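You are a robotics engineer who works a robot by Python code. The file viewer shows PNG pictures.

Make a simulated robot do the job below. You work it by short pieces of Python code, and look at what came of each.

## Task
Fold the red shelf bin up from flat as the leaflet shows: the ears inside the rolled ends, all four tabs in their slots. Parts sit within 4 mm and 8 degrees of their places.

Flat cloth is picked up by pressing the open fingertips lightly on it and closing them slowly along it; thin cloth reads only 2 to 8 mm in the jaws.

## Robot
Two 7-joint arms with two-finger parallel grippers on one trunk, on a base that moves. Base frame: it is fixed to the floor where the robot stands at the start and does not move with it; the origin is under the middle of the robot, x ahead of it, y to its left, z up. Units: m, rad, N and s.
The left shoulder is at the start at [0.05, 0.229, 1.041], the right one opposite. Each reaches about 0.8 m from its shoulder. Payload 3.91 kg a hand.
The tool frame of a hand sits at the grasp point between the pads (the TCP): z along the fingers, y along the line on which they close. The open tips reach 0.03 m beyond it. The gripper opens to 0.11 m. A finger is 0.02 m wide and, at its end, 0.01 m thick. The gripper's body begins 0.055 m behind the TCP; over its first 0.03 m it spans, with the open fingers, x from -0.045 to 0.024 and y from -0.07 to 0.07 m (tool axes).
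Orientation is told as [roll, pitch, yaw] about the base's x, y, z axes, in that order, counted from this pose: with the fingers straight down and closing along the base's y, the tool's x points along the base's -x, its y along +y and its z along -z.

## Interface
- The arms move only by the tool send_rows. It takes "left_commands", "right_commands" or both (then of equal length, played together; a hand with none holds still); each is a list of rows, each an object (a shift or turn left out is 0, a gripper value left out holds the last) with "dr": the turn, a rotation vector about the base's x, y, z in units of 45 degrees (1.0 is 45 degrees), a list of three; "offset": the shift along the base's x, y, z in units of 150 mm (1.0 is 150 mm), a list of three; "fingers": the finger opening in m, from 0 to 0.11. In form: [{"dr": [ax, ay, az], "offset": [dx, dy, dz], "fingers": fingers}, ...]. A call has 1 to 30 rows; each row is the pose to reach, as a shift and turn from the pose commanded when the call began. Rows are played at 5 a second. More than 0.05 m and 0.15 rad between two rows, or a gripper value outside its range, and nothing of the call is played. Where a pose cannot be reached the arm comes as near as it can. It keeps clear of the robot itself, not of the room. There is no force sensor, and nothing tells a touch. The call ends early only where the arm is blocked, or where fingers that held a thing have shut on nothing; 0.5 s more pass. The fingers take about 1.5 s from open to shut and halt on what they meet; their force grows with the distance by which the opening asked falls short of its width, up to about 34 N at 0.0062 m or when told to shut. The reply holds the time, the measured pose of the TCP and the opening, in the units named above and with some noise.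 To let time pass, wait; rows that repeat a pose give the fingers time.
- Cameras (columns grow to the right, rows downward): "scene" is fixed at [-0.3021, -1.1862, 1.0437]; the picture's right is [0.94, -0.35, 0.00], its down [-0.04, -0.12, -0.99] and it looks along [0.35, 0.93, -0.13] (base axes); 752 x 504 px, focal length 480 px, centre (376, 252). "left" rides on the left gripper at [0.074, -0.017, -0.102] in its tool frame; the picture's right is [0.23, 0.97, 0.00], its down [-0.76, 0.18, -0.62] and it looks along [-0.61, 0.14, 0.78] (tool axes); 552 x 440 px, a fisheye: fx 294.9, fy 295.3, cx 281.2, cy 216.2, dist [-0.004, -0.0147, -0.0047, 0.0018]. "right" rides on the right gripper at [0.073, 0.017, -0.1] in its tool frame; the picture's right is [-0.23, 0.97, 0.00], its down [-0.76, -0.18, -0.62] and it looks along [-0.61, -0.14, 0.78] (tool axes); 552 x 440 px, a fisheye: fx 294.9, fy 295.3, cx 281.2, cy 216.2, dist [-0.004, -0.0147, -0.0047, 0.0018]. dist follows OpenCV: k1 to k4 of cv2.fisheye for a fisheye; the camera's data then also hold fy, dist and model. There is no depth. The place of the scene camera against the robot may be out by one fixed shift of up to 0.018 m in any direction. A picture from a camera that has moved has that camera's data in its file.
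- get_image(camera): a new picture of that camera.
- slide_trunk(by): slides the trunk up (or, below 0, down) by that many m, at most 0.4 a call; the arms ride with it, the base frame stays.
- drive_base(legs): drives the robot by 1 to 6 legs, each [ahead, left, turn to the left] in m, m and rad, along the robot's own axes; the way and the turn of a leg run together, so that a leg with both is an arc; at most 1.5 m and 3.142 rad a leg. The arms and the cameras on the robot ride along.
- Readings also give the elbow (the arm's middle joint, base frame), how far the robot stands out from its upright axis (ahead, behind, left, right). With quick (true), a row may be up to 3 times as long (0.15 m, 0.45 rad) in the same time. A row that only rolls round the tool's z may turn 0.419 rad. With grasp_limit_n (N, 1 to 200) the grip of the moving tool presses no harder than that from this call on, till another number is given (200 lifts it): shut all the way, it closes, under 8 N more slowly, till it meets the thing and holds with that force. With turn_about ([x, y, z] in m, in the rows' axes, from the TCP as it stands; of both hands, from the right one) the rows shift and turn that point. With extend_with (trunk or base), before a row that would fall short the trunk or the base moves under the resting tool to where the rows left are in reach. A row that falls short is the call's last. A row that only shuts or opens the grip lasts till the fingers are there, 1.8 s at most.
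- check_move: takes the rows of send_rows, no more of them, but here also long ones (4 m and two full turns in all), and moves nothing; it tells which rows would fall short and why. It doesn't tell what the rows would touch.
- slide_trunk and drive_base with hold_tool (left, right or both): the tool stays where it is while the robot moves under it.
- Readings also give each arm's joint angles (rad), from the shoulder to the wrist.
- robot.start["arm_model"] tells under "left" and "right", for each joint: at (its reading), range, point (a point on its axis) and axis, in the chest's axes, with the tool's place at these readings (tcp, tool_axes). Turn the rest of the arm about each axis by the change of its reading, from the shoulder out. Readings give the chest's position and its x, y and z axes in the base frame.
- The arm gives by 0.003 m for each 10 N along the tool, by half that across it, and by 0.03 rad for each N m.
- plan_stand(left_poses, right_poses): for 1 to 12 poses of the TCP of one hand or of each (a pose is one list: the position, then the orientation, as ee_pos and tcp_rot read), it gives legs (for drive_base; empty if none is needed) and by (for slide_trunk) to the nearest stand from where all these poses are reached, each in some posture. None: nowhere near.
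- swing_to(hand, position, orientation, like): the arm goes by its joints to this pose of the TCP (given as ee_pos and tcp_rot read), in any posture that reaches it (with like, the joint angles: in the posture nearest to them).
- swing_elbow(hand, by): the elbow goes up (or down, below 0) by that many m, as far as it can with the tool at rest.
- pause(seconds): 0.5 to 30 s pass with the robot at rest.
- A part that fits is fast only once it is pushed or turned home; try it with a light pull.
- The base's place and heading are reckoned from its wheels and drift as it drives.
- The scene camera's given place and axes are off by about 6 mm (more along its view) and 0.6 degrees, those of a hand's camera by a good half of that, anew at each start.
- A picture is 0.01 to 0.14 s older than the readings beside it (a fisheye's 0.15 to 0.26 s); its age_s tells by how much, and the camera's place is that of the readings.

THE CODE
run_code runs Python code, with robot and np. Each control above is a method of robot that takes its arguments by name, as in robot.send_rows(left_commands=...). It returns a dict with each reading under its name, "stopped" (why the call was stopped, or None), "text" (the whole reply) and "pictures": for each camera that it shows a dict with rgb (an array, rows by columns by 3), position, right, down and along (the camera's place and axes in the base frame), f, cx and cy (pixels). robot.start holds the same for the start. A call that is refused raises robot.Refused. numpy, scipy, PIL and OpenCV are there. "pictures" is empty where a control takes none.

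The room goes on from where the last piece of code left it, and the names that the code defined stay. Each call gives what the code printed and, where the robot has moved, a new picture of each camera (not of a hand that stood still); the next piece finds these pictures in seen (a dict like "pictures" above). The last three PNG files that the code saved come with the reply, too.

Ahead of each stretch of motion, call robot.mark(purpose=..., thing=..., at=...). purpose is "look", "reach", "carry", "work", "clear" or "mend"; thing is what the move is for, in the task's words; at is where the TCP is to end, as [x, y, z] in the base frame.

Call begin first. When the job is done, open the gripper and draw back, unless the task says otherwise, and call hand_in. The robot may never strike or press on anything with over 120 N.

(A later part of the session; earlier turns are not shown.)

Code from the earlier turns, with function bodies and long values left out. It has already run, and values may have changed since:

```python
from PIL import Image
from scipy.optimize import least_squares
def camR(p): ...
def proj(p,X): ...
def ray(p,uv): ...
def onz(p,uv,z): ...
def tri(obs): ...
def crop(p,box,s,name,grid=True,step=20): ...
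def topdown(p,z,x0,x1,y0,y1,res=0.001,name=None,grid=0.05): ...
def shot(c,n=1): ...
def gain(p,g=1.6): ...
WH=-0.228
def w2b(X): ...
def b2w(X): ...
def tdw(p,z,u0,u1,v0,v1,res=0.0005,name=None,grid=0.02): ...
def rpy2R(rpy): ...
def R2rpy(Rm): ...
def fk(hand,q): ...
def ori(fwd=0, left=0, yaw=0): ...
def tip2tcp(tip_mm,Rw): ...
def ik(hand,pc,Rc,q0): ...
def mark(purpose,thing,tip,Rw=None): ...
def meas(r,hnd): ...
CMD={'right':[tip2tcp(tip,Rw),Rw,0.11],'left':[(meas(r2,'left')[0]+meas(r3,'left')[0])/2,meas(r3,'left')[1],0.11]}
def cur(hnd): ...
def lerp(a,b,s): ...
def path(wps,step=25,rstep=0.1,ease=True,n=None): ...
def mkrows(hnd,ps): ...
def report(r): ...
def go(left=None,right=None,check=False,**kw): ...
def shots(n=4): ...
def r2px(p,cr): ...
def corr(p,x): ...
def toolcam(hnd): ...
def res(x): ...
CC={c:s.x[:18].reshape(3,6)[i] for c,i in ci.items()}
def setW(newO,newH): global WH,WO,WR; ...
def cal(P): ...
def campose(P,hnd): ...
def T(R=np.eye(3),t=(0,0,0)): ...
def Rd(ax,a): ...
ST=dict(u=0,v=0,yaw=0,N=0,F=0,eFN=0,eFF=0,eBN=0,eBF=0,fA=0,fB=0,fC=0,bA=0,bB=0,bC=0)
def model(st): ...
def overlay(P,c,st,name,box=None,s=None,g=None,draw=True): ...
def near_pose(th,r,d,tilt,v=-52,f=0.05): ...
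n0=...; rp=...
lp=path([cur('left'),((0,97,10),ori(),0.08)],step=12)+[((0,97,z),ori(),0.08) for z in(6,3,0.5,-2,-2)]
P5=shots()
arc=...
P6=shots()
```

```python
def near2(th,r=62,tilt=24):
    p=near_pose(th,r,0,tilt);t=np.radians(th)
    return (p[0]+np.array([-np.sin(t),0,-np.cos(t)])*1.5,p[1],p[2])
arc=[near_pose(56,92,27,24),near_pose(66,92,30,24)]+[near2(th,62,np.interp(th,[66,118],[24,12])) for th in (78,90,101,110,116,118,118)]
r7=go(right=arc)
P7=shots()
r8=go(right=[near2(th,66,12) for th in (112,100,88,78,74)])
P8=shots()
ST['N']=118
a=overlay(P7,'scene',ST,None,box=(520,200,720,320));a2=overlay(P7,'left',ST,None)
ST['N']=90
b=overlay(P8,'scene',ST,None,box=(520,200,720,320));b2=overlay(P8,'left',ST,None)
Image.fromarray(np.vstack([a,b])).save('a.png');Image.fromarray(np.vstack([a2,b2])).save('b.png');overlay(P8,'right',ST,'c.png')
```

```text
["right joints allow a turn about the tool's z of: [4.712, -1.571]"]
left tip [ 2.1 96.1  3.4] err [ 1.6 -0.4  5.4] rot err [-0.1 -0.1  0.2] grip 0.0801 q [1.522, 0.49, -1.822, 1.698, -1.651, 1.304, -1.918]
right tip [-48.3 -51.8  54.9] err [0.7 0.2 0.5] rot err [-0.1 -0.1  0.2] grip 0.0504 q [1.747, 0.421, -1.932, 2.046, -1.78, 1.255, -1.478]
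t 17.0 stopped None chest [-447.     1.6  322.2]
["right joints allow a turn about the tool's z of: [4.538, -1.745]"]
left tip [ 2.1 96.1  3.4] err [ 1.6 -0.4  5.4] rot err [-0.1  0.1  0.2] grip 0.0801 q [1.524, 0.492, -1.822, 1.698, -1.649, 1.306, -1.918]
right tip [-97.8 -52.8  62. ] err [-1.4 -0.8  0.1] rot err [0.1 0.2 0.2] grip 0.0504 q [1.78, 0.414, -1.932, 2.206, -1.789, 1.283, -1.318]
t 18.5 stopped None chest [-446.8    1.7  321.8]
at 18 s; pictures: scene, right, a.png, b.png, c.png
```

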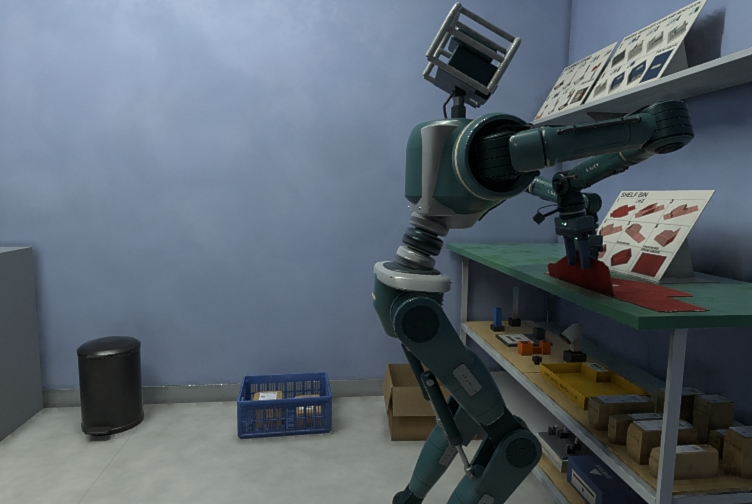

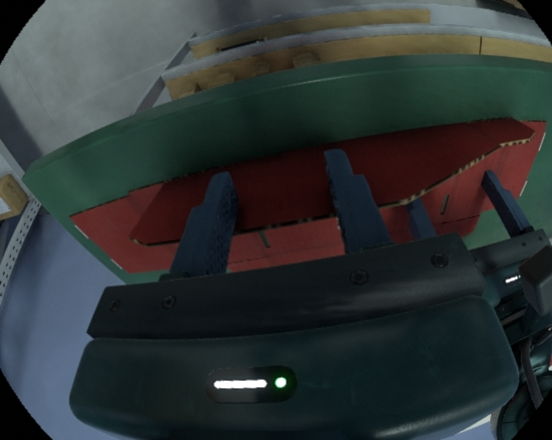

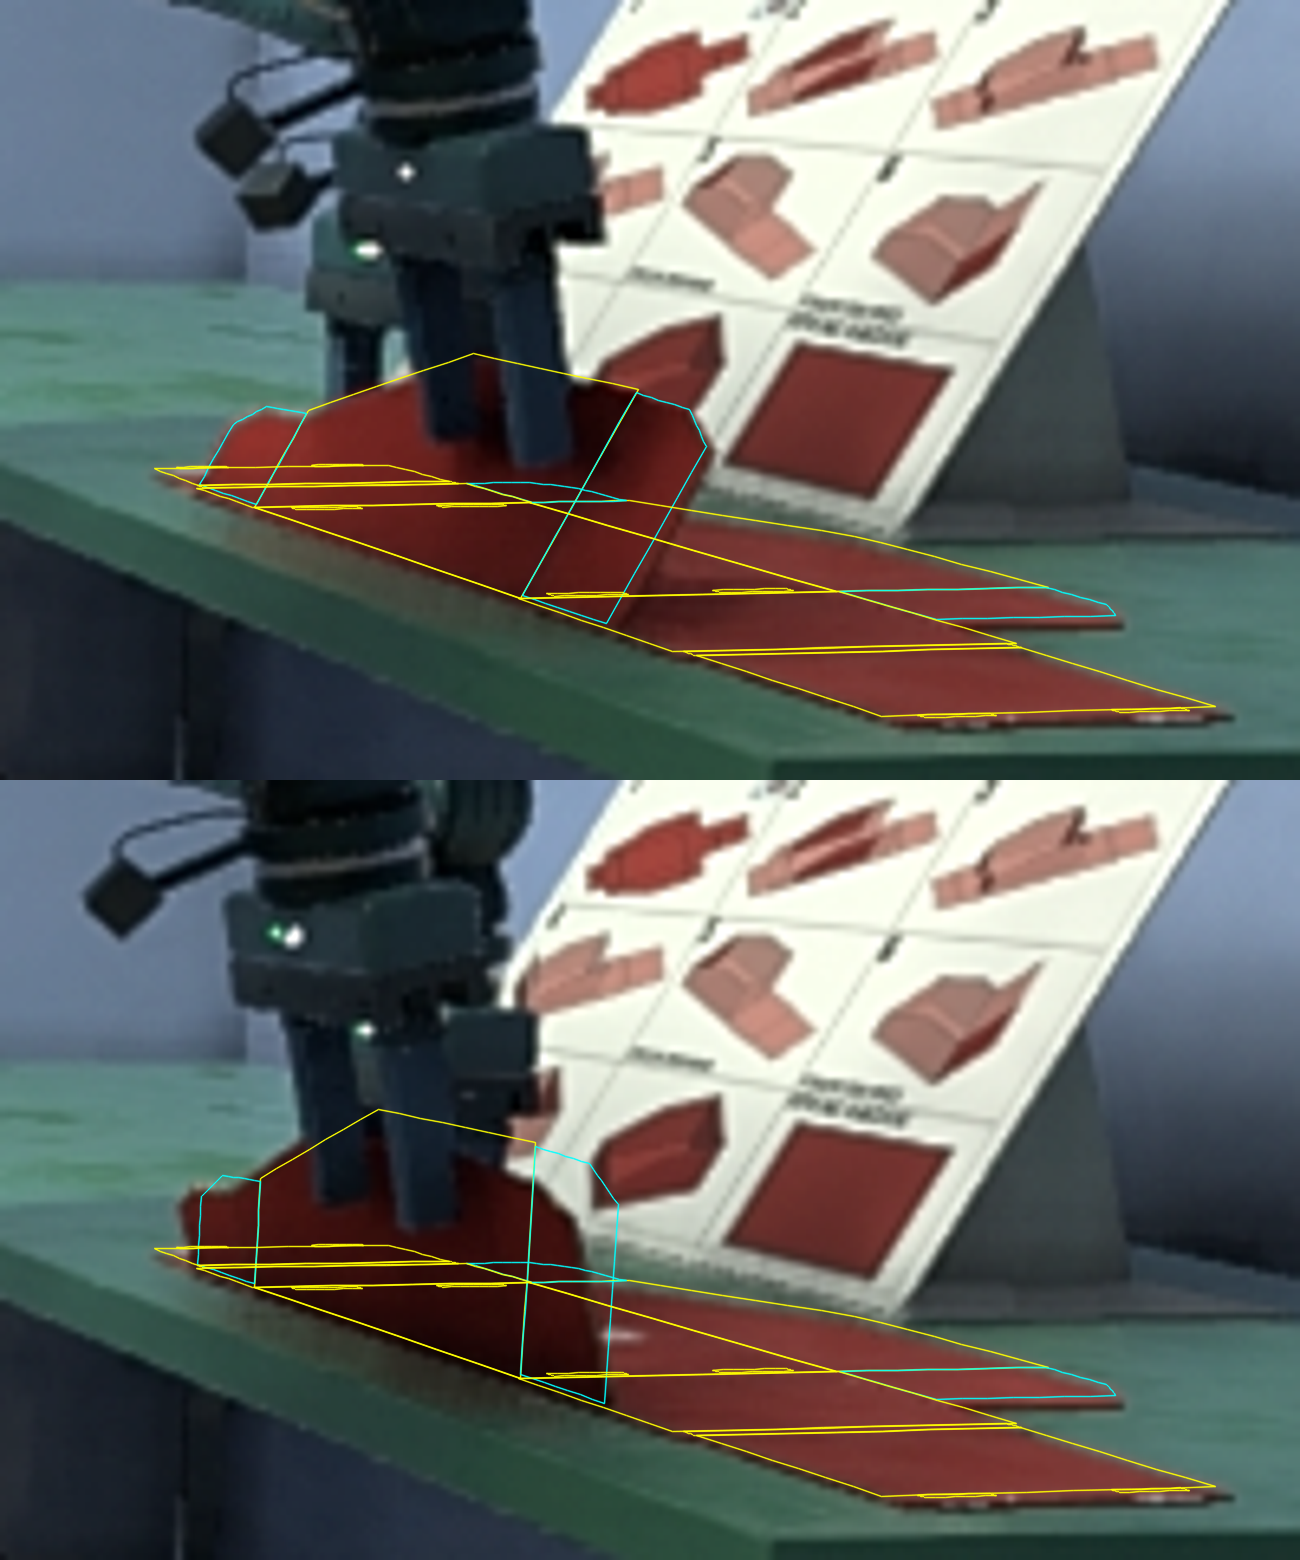

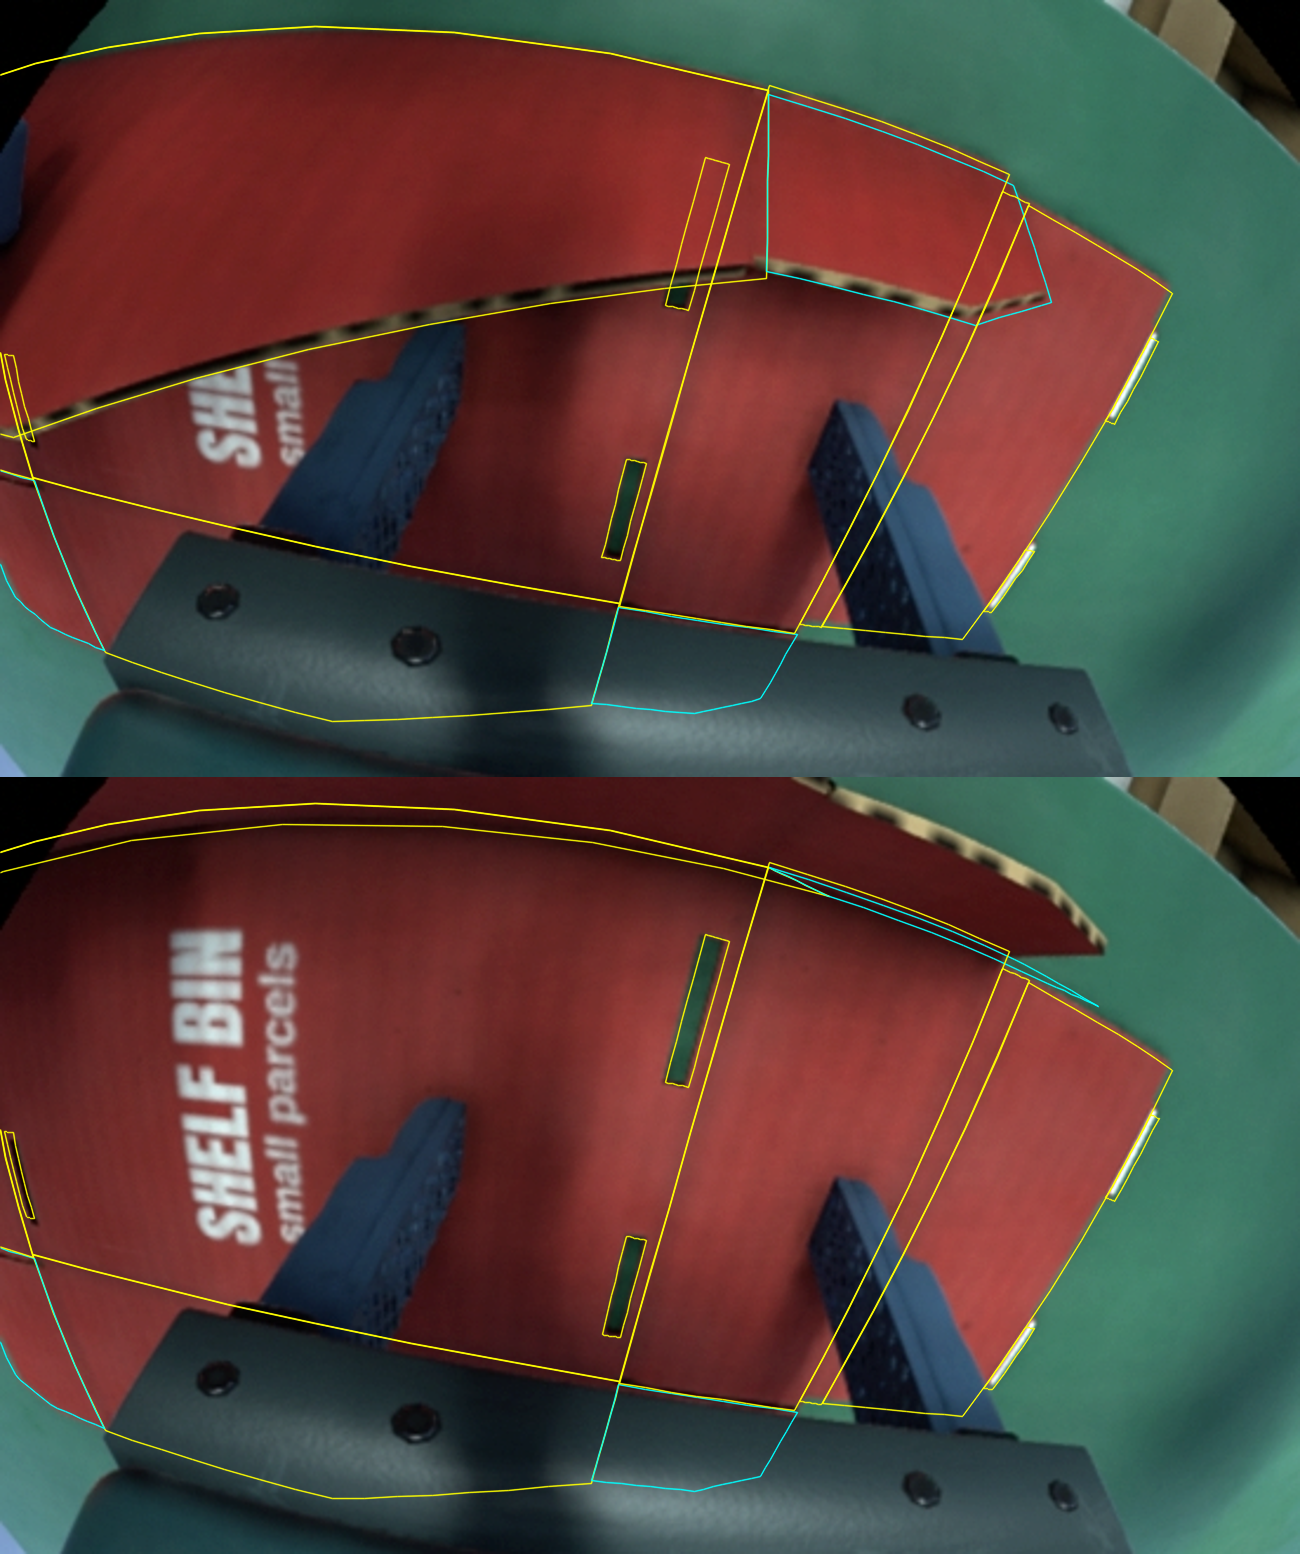

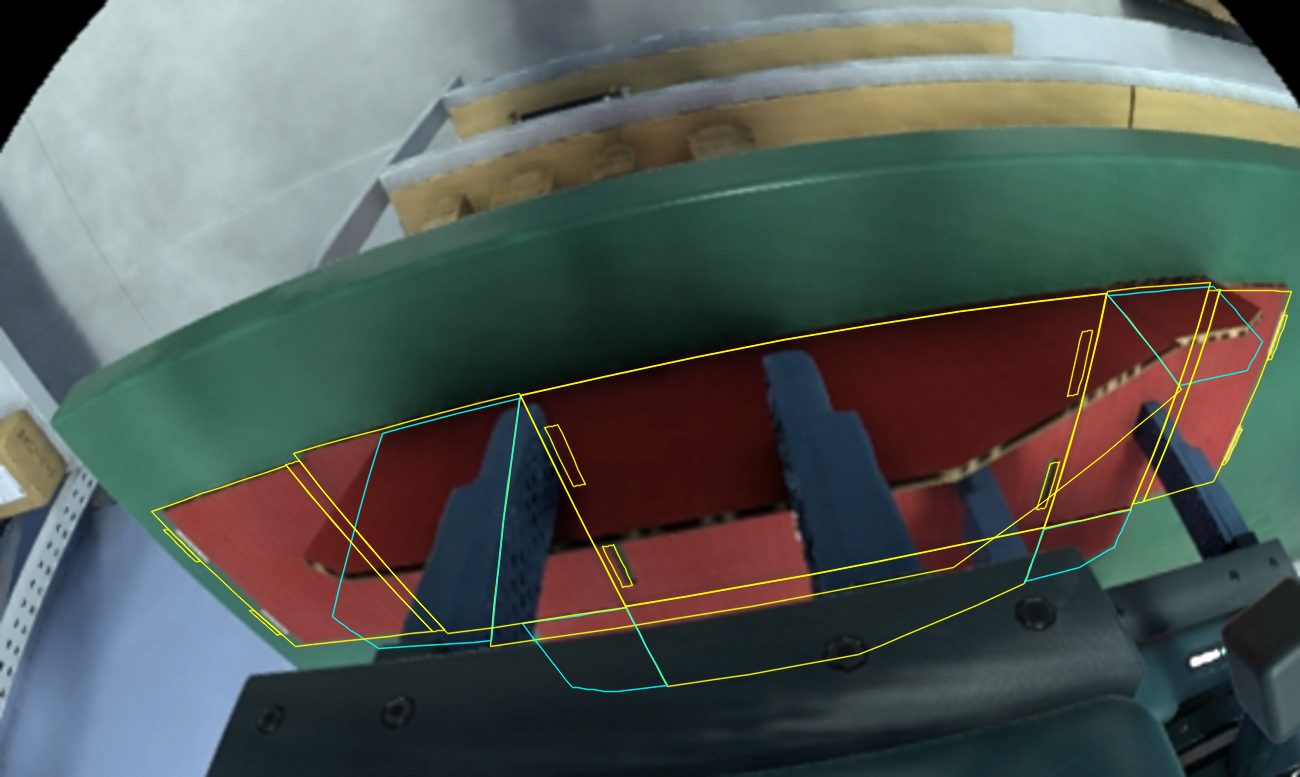

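```python
mark('clear','near side wall of the shelf bin',(-135,-52,66),ori(12))
r9=go(right=path([cur('right'),((-135,-52,66),ori(12),0.05)],step=12))
P9=shots()
def fit(P,obs,keys,st):
    # obs: (cam, panel, vertex index, (u,v) in pixels)
    def f(x):
        s_=dict(st);s_.update(zip(keys,x));m=model(s_)
        return np.concatenate([proj(corr(P[c],CC[c]),w2b(m[n][i]/1000))-uv for c,n,i,uv in obs])
    s_=least_squares(f,[st.get(k,0) for k in keys]);print(dict(zip(keys,np.round(s_.x,1))),np.round(s_.fun,1));return dict(zip(keys,s_.x))
ST['N']=65
overlay(P9,'left',ST,'a.png');overlay(P9,'right',ST,'b.png');overlay(P9,'scene',ST,'c.png',box=(520,200,720,320))
```

```text
["right joints allow a turn about the tool's z of: [4.363, -1.92]"]
left tip [ 2.1 96.1  3.4] err [ 1.6 -0.4  5.4] rot err [-0.1  0.1  0.1] grip 0.0801 q [1.524, 0.492, -1.822, 1.698, -1.649, 1.306, -1.918]
right tip [-134.1  -53.5   65. ] err [ 0.9 -1.5 -1. ] rot err [0.1 0.2 0.2] grip 0.0504 q [1.784, 0.394, -1.918, 2.32, -1.806, 1.318, -1.187]
t 19.9 stopped None chest [-446.8    1.6  321.8]
at 20 s; pictures: scene, right, a.png, b.png, c.png
```

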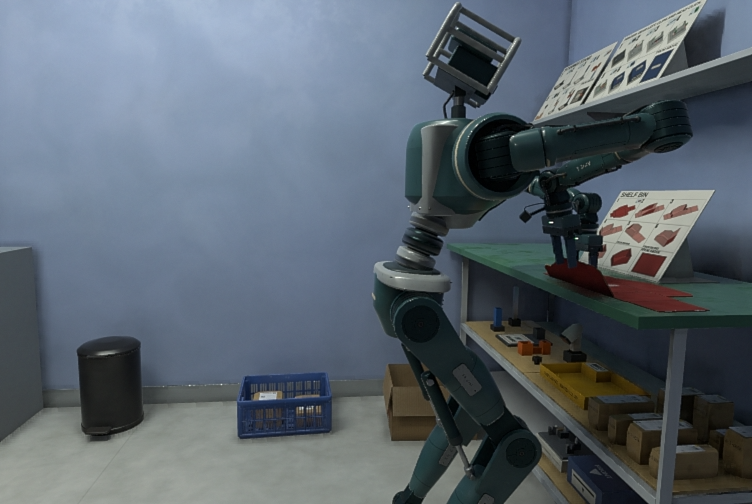

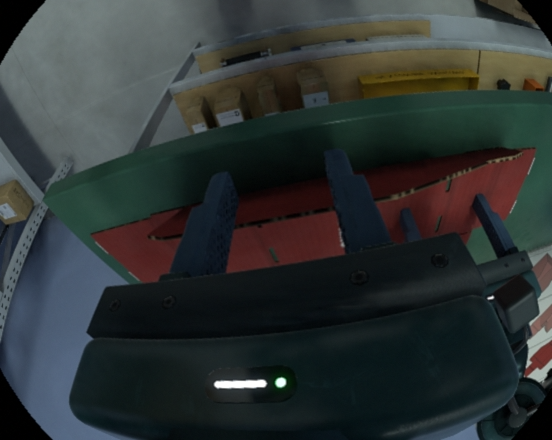

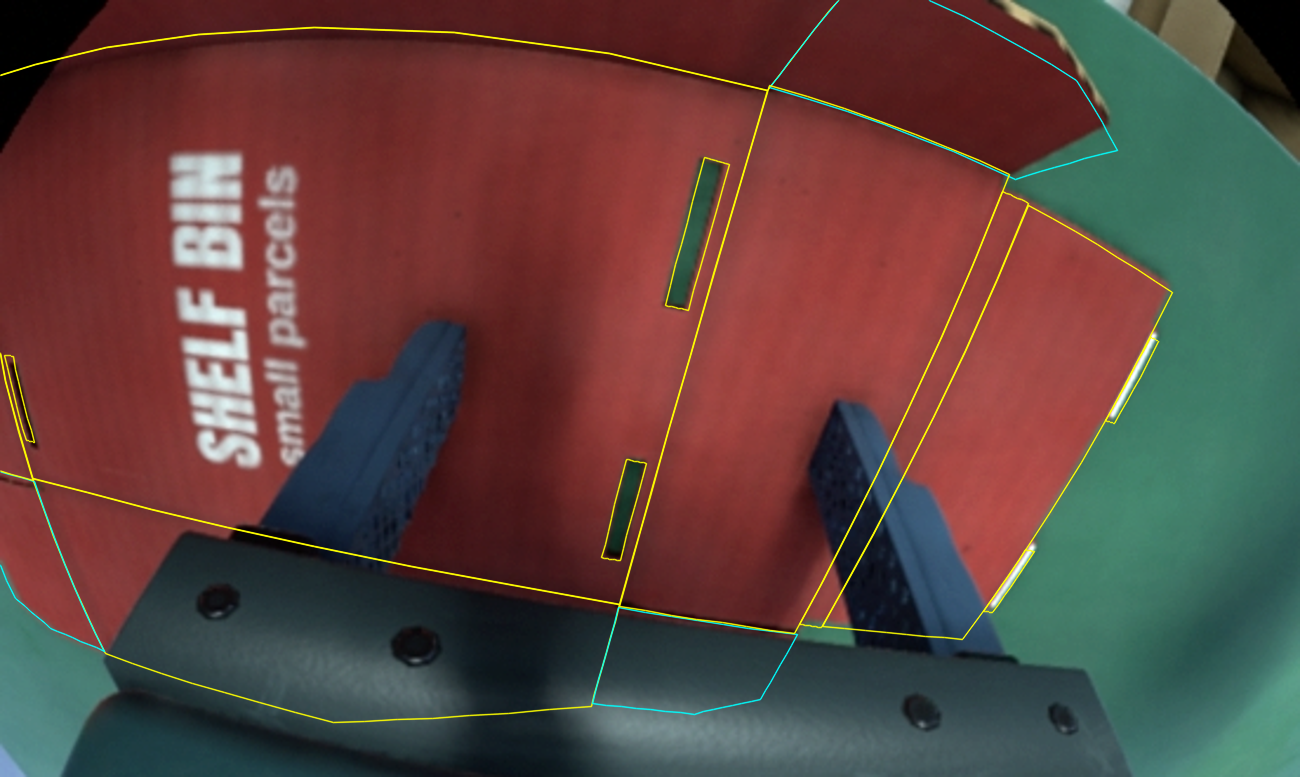

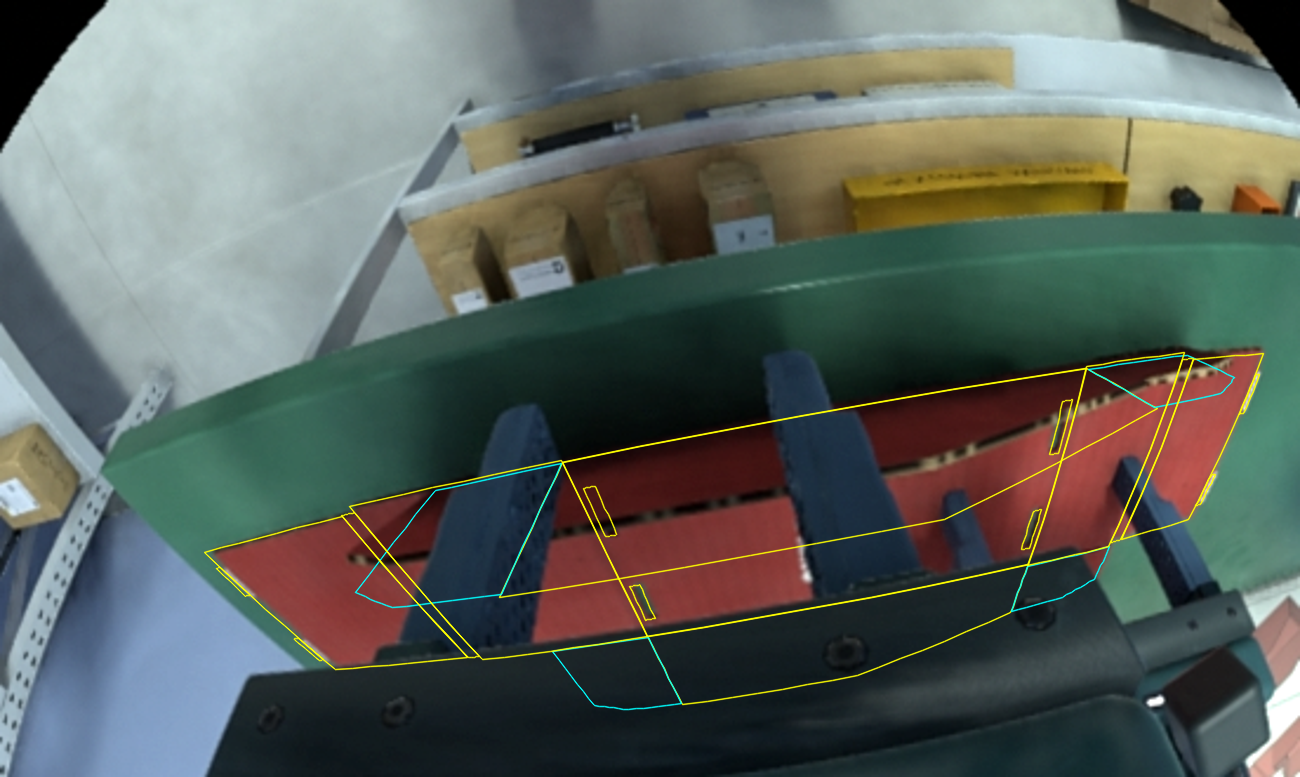

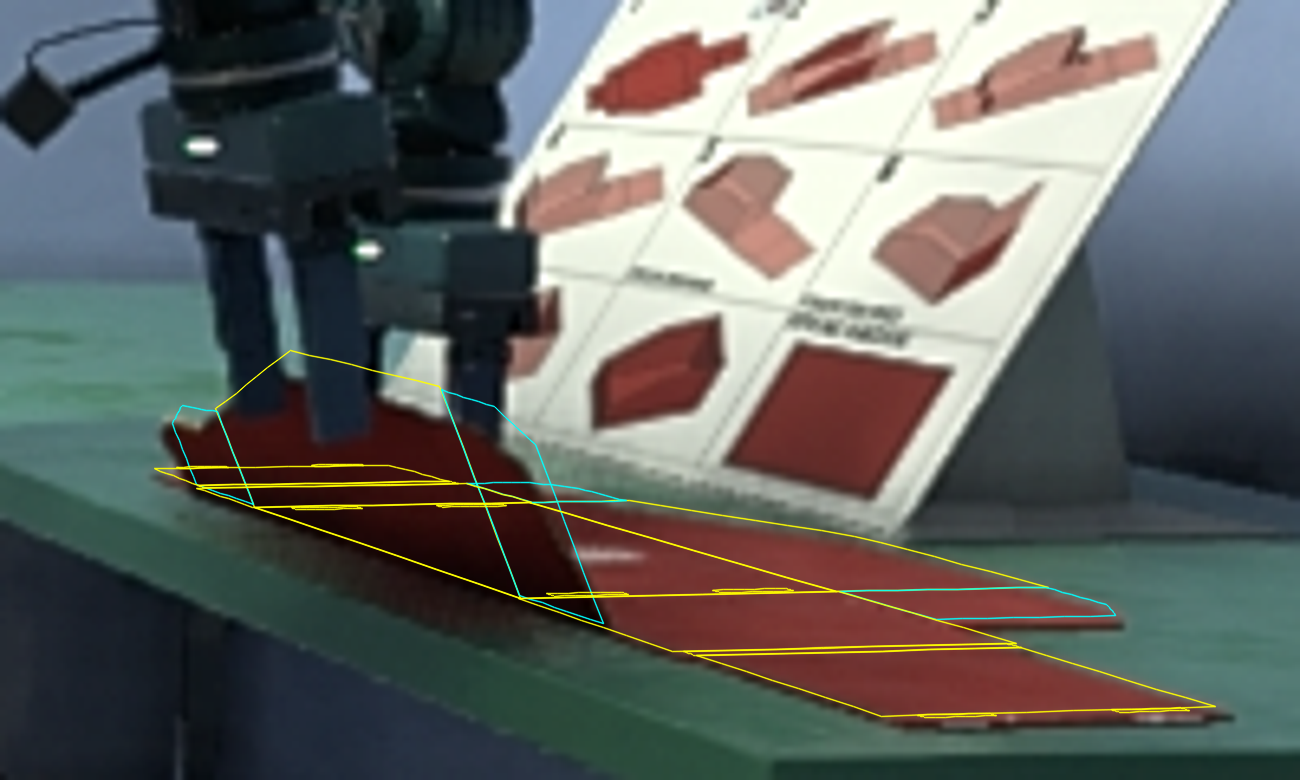

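```python
def near2(th,r=62,tilt=24,v=-62,f=0.04):
    p=near_pose(th,r,0,tilt,v,f);t=np.radians(th)
    return (p[0]+np.array([-np.sin(t),0,-np.cos(t)])*1.5,p[1],p[2])
mark('work','near side wall of the shelf bin',near2(135,62,5)[0],ori(5))
arc=path([cur('right'),near2(85,66,12),near2(105,64,10),near2(120,62,7),near2(135,62,5)],step=14)
r=go(right=arc+[arc[-1]]*14)
P10=shots(2)
r=go(right=path([cur('right'),near2(115,64,6),near2(90,70,6),((-125,-62,74),ori(6),0.04)],step=14))
P11=shots()
ST['N']=135
overlay(P10,'left',ST,'a.png')
ST['N']=73
overlay(P11,'left',ST,'b.png');overlay(P11,'right',ST,'c.png')
```

```text
["right joints allow a turn about the tool's z of: [4.712, -1.222]"]
left tip [ 2.1 96.1  3.4] err [ 1.6 -0.4  5.4] rot err [-0.1 -0.1  0.1] grip 0.0801 q [1.524, 0.492, -1.82, 1.698, -1.649, 1.306, -1.92]
right tip [-34.3 -61.6  46.3] err [-0.1  0.4  1.3] rot err [ 0.1 -0.1  0.1] grip 0.0404 q [1.726, 0.443, -1.93, 1.915, -1.625, 1.239, -1.669]
t 24.6 stopped None chest [-447.2    1.7  321.1]
["right joints allow a turn about the tool's z of: [4.363, -1.571]"]
left tip [ 2.2 96.1  3.4] err [ 1.7 -0.4  5.4] rot err [-0.1 -0.1  0.1] grip 0.0801 q [1.524, 0.492, -1.82, 1.698, -1.649, 1.306, -1.92]
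right tip [-123.4  -62.6   73.1] err [ 1.6 -0.6 -0.9] rot err [ 0.1 -0.   0.2] grip 0.0414 q [1.792, 0.468, -1.89, 2.248, -1.658, 1.297, -1.367]
t 26.9 stopped None chest [-447.1    1.7  321.1]
at 27 s; pictures: scene, right, a.png, b.png, c.png
```

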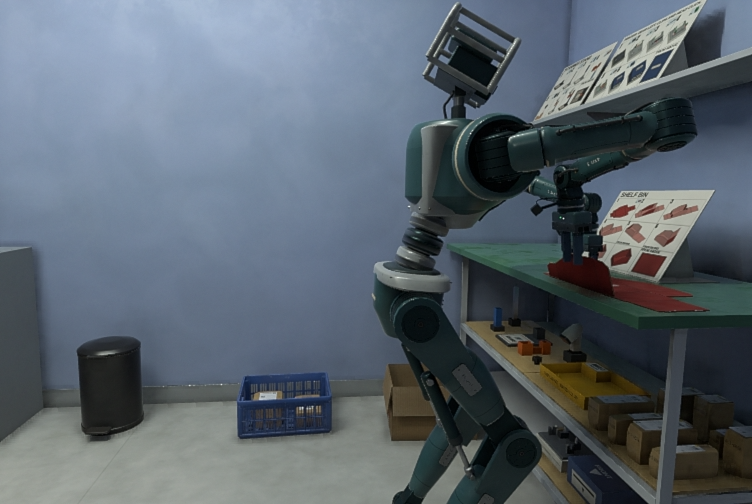

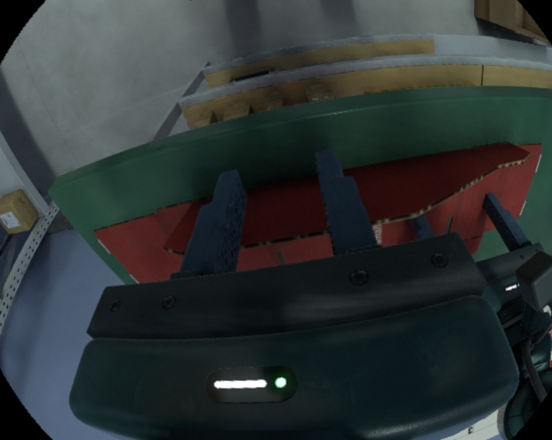

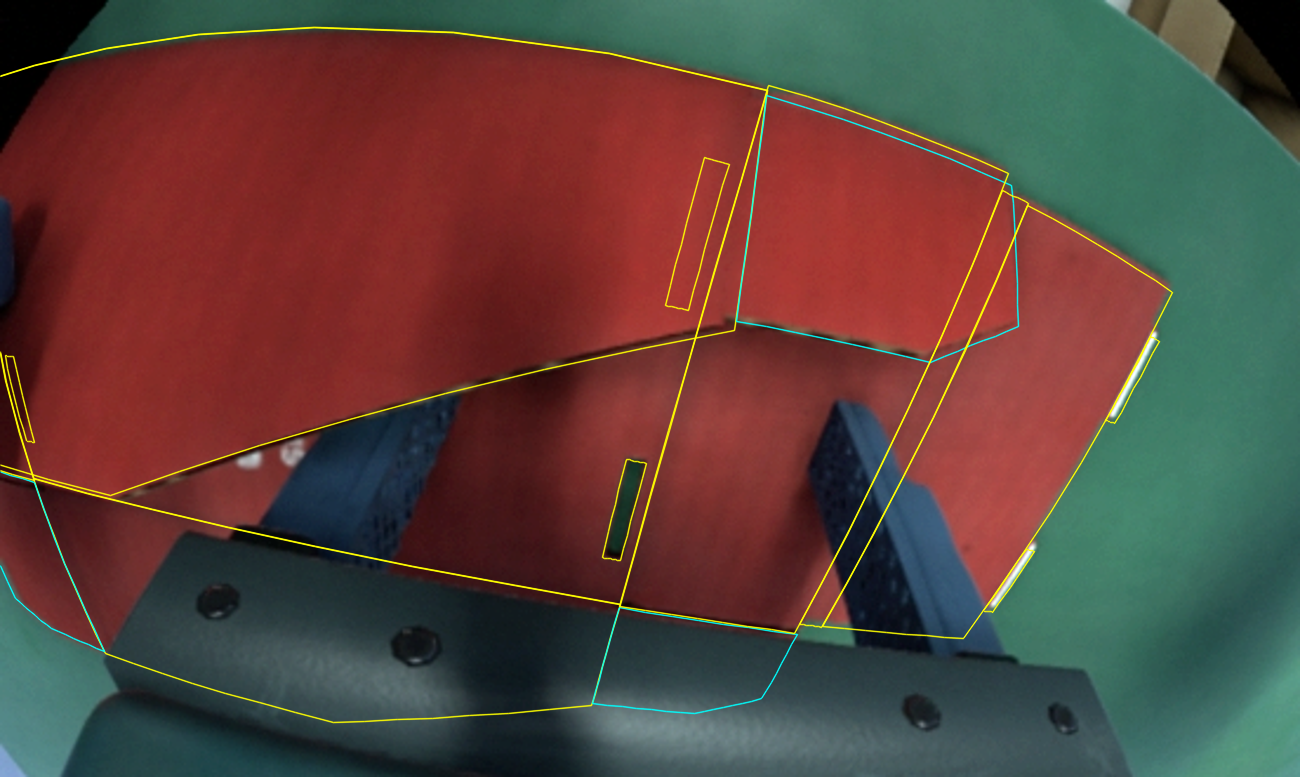

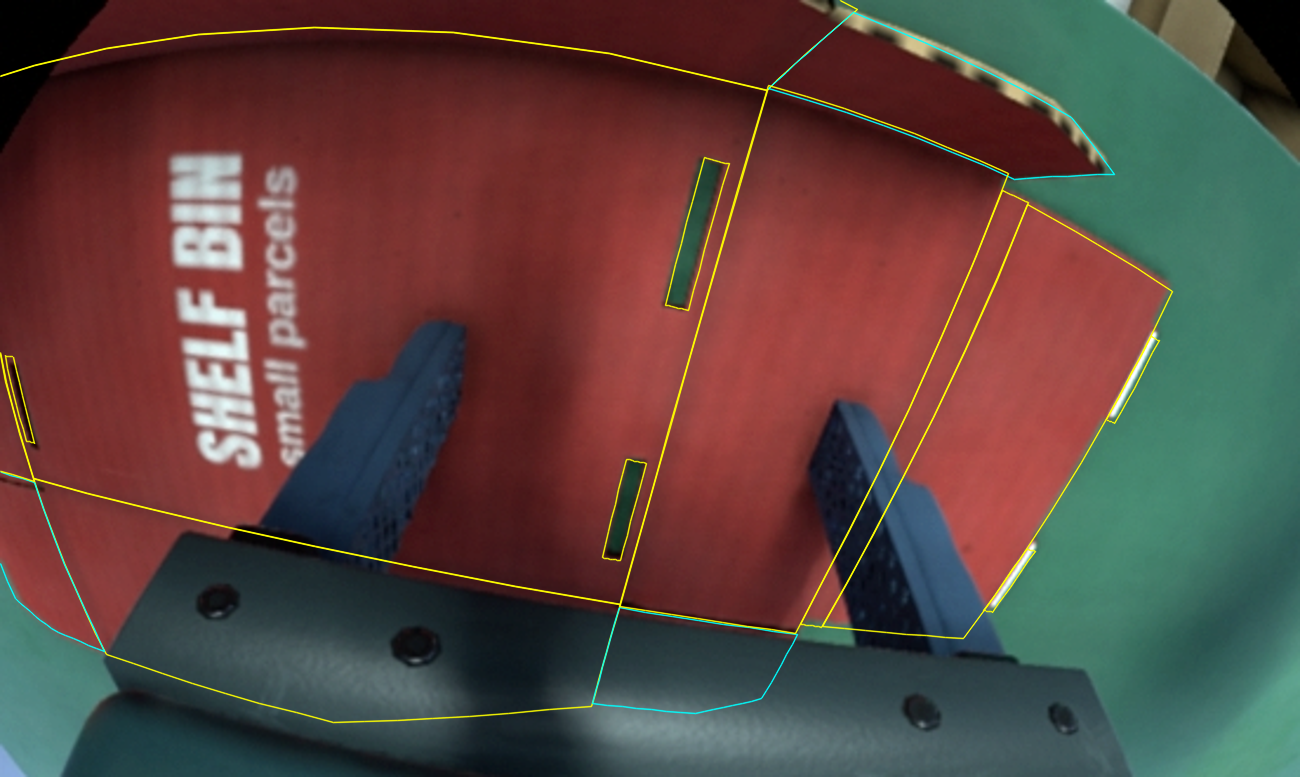

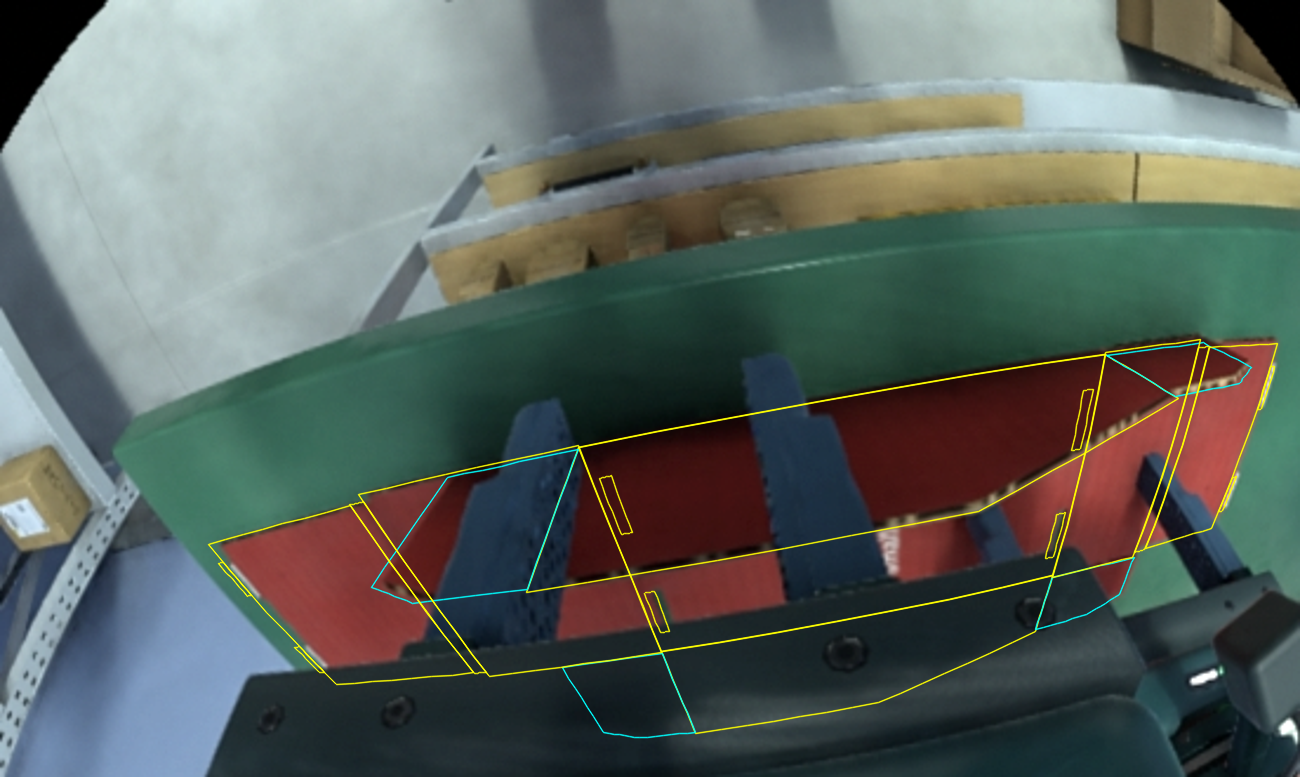

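```python
O=ori()
lp=[((0.5,96.5,6),O,0.08),((0,101,13),O,0.08),((-1,116,15),O,0.09),((-1.5,131,13),O,0.09),((-1.5,136,8),O,0.09),((-1.5,136,4),O,0.09),((-1.5,136,0),O,0.09),((-1.5,136,-3),O,0.09)]
mark('work','near side wall of the shelf bin',near2(148,64,0)[0],ori(0))
rp=path([cur('right'),near2(70,68,6)],n=8)+path([near2(70,68,6),near2(90,66,6),near2(110,64,4),near2(130,64,2),near2(148,64,0)],step=13)
r=go(left=lp,right=rp+[rp[-1]])
P12=shots(2)
mark('clear','near side wall of the shelf bin',(-90,-62,115))
r=go(right=path([cur('right'),near2(130,68,0),near2(110,74,0),near2(90,80,0),((-92,-62,90),O,0.04),((-90,-62,115),O,0.04)],step=18))
P13=shots()
ST['N']=148
overlay(P12,'left',ST,'a.png')
ST['N']=86
overlay(P13,'left',ST,'b.png');overlay(P13,'right',ST,'c.png')
```

```text
["left joints allow a turn about the tool's z of: [0.873, -5.061]", "right joints allow a turn about the tool's z of: [5.061, -1.047]"]
left tip [ -2.4 137.7   3.4] err [-0.9  1.7  6.4] rot err [ 0.1 -0.2  0. ] grip 0.0904 q [1.525, 0.613, -1.829, 1.759, -1.665, 1.297, -1.979]
right tip [-24.6 -62.9  39.8] err [-1.1 -0.9  3.6] rot err [-0.   0.2  0.2] grip 0.0404 q [1.679, 0.428, -1.901, 1.792, -1.529, 1.272, -1.801]
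t 30.6 stopped None chest [-447.7    1.6  323.1]
["right joints allow a turn about the tool's z of: [5.061, -1.396]"]
left tip [ -2.4 137.7   3.4] err [-0.9  1.7  6.4] rot err [ 0.1 -0.1  0. ] grip 0.0904 q [1.539, 0.609, -1.848, 1.761, -1.653, 1.286, -1.977]
right tip [-88.2 -63.  115.8] err [ 1.8 -1.   0.8] rot err [ 0.1 -0.2  0.1] grip 0.0407 q [1.843, 0.492, -1.813, 2.061, -1.41, 1.363, -1.618]
t 33.3 stopped None chest [-445.8    2.3  320.9]
at 33 s; pictures: scene, right, left, a.png, b.png, c.png
```

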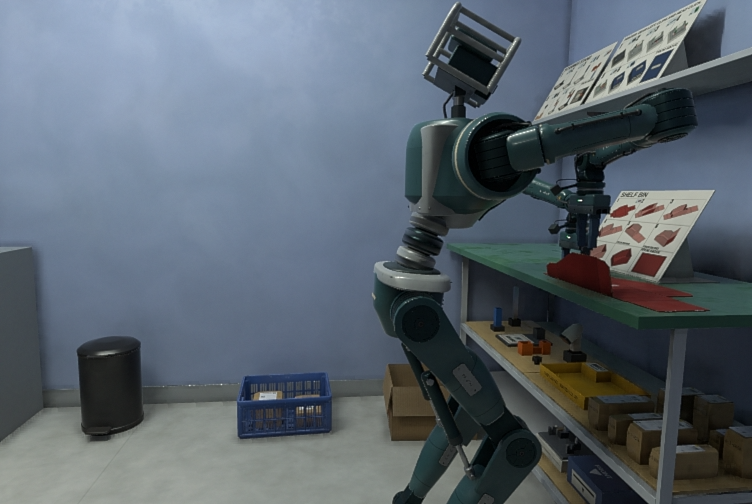

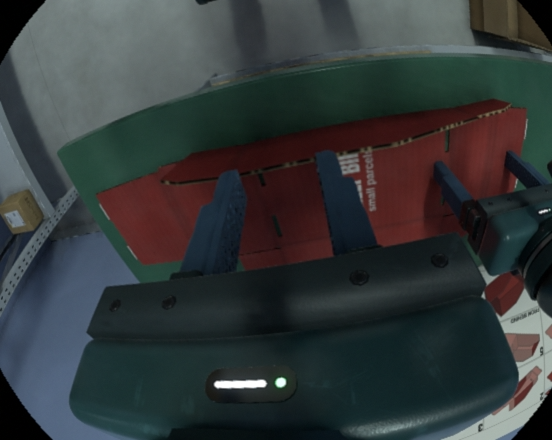

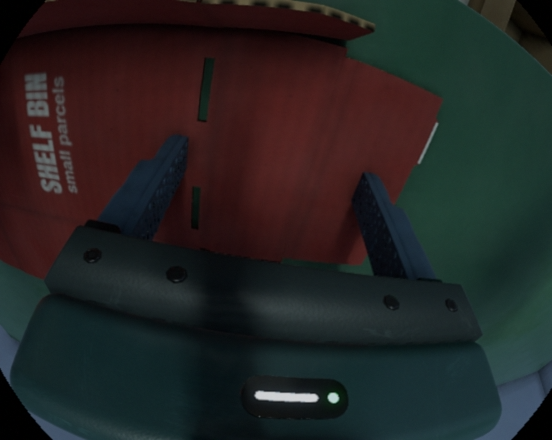

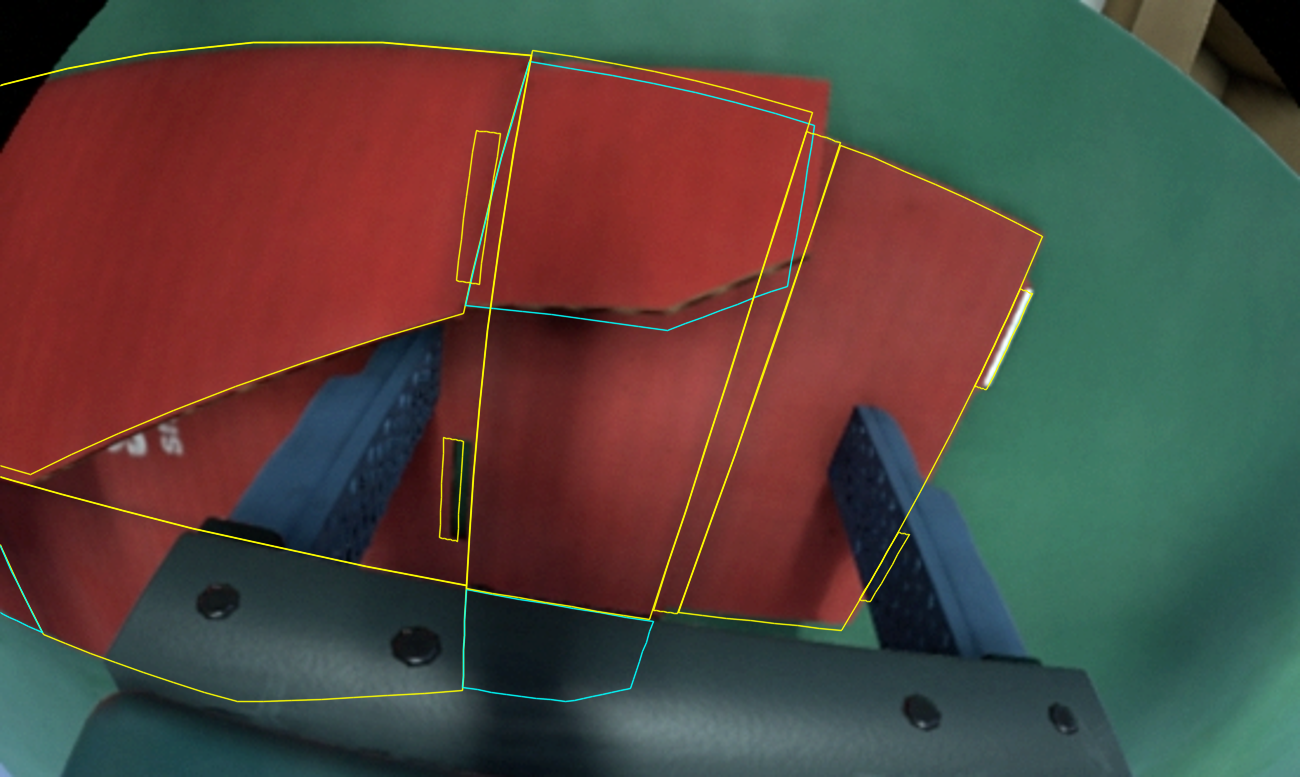

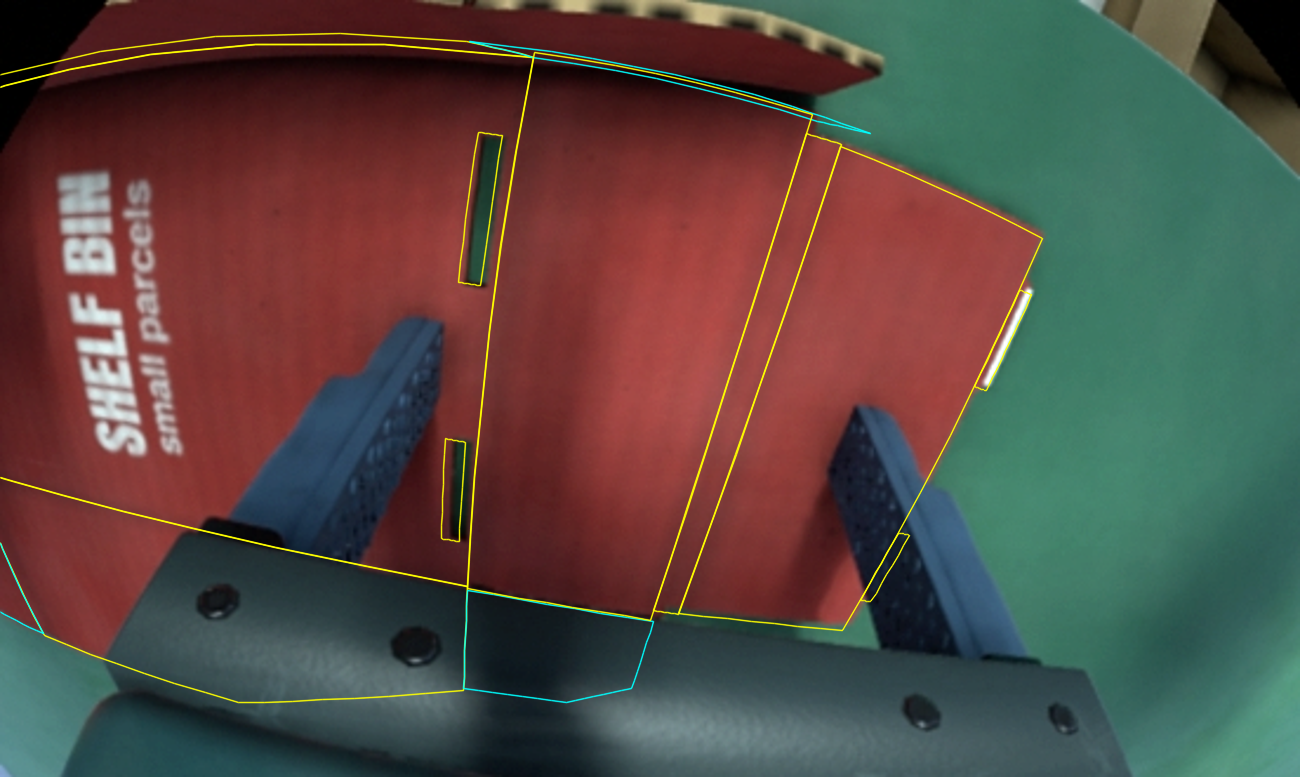

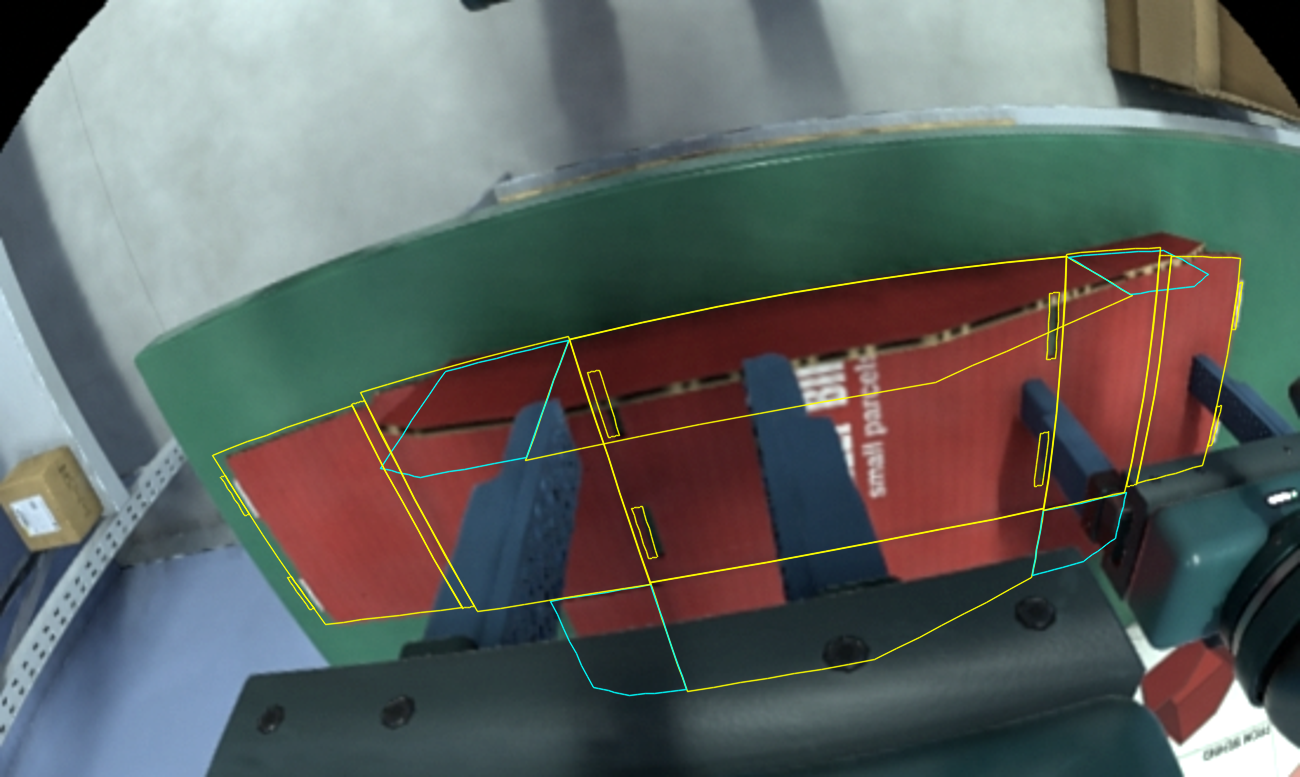

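```python
crop(gain(P13['left'],2.4),(150,0,450,130),4.5,'a.png')
crop(gain(P13['right'],1.8),(80,80,552,280),3,'b.png')
a=overlay(P12,'scene',ST,None,box=(520,200,720,320),draw=False);b=overlay(P12,'right',ST,None,draw=False)
Image.fromarray(np.vstack([a,b])).save('c.png')
```

```text
at 33 s; pictures: a.png, b.png, c.png
```

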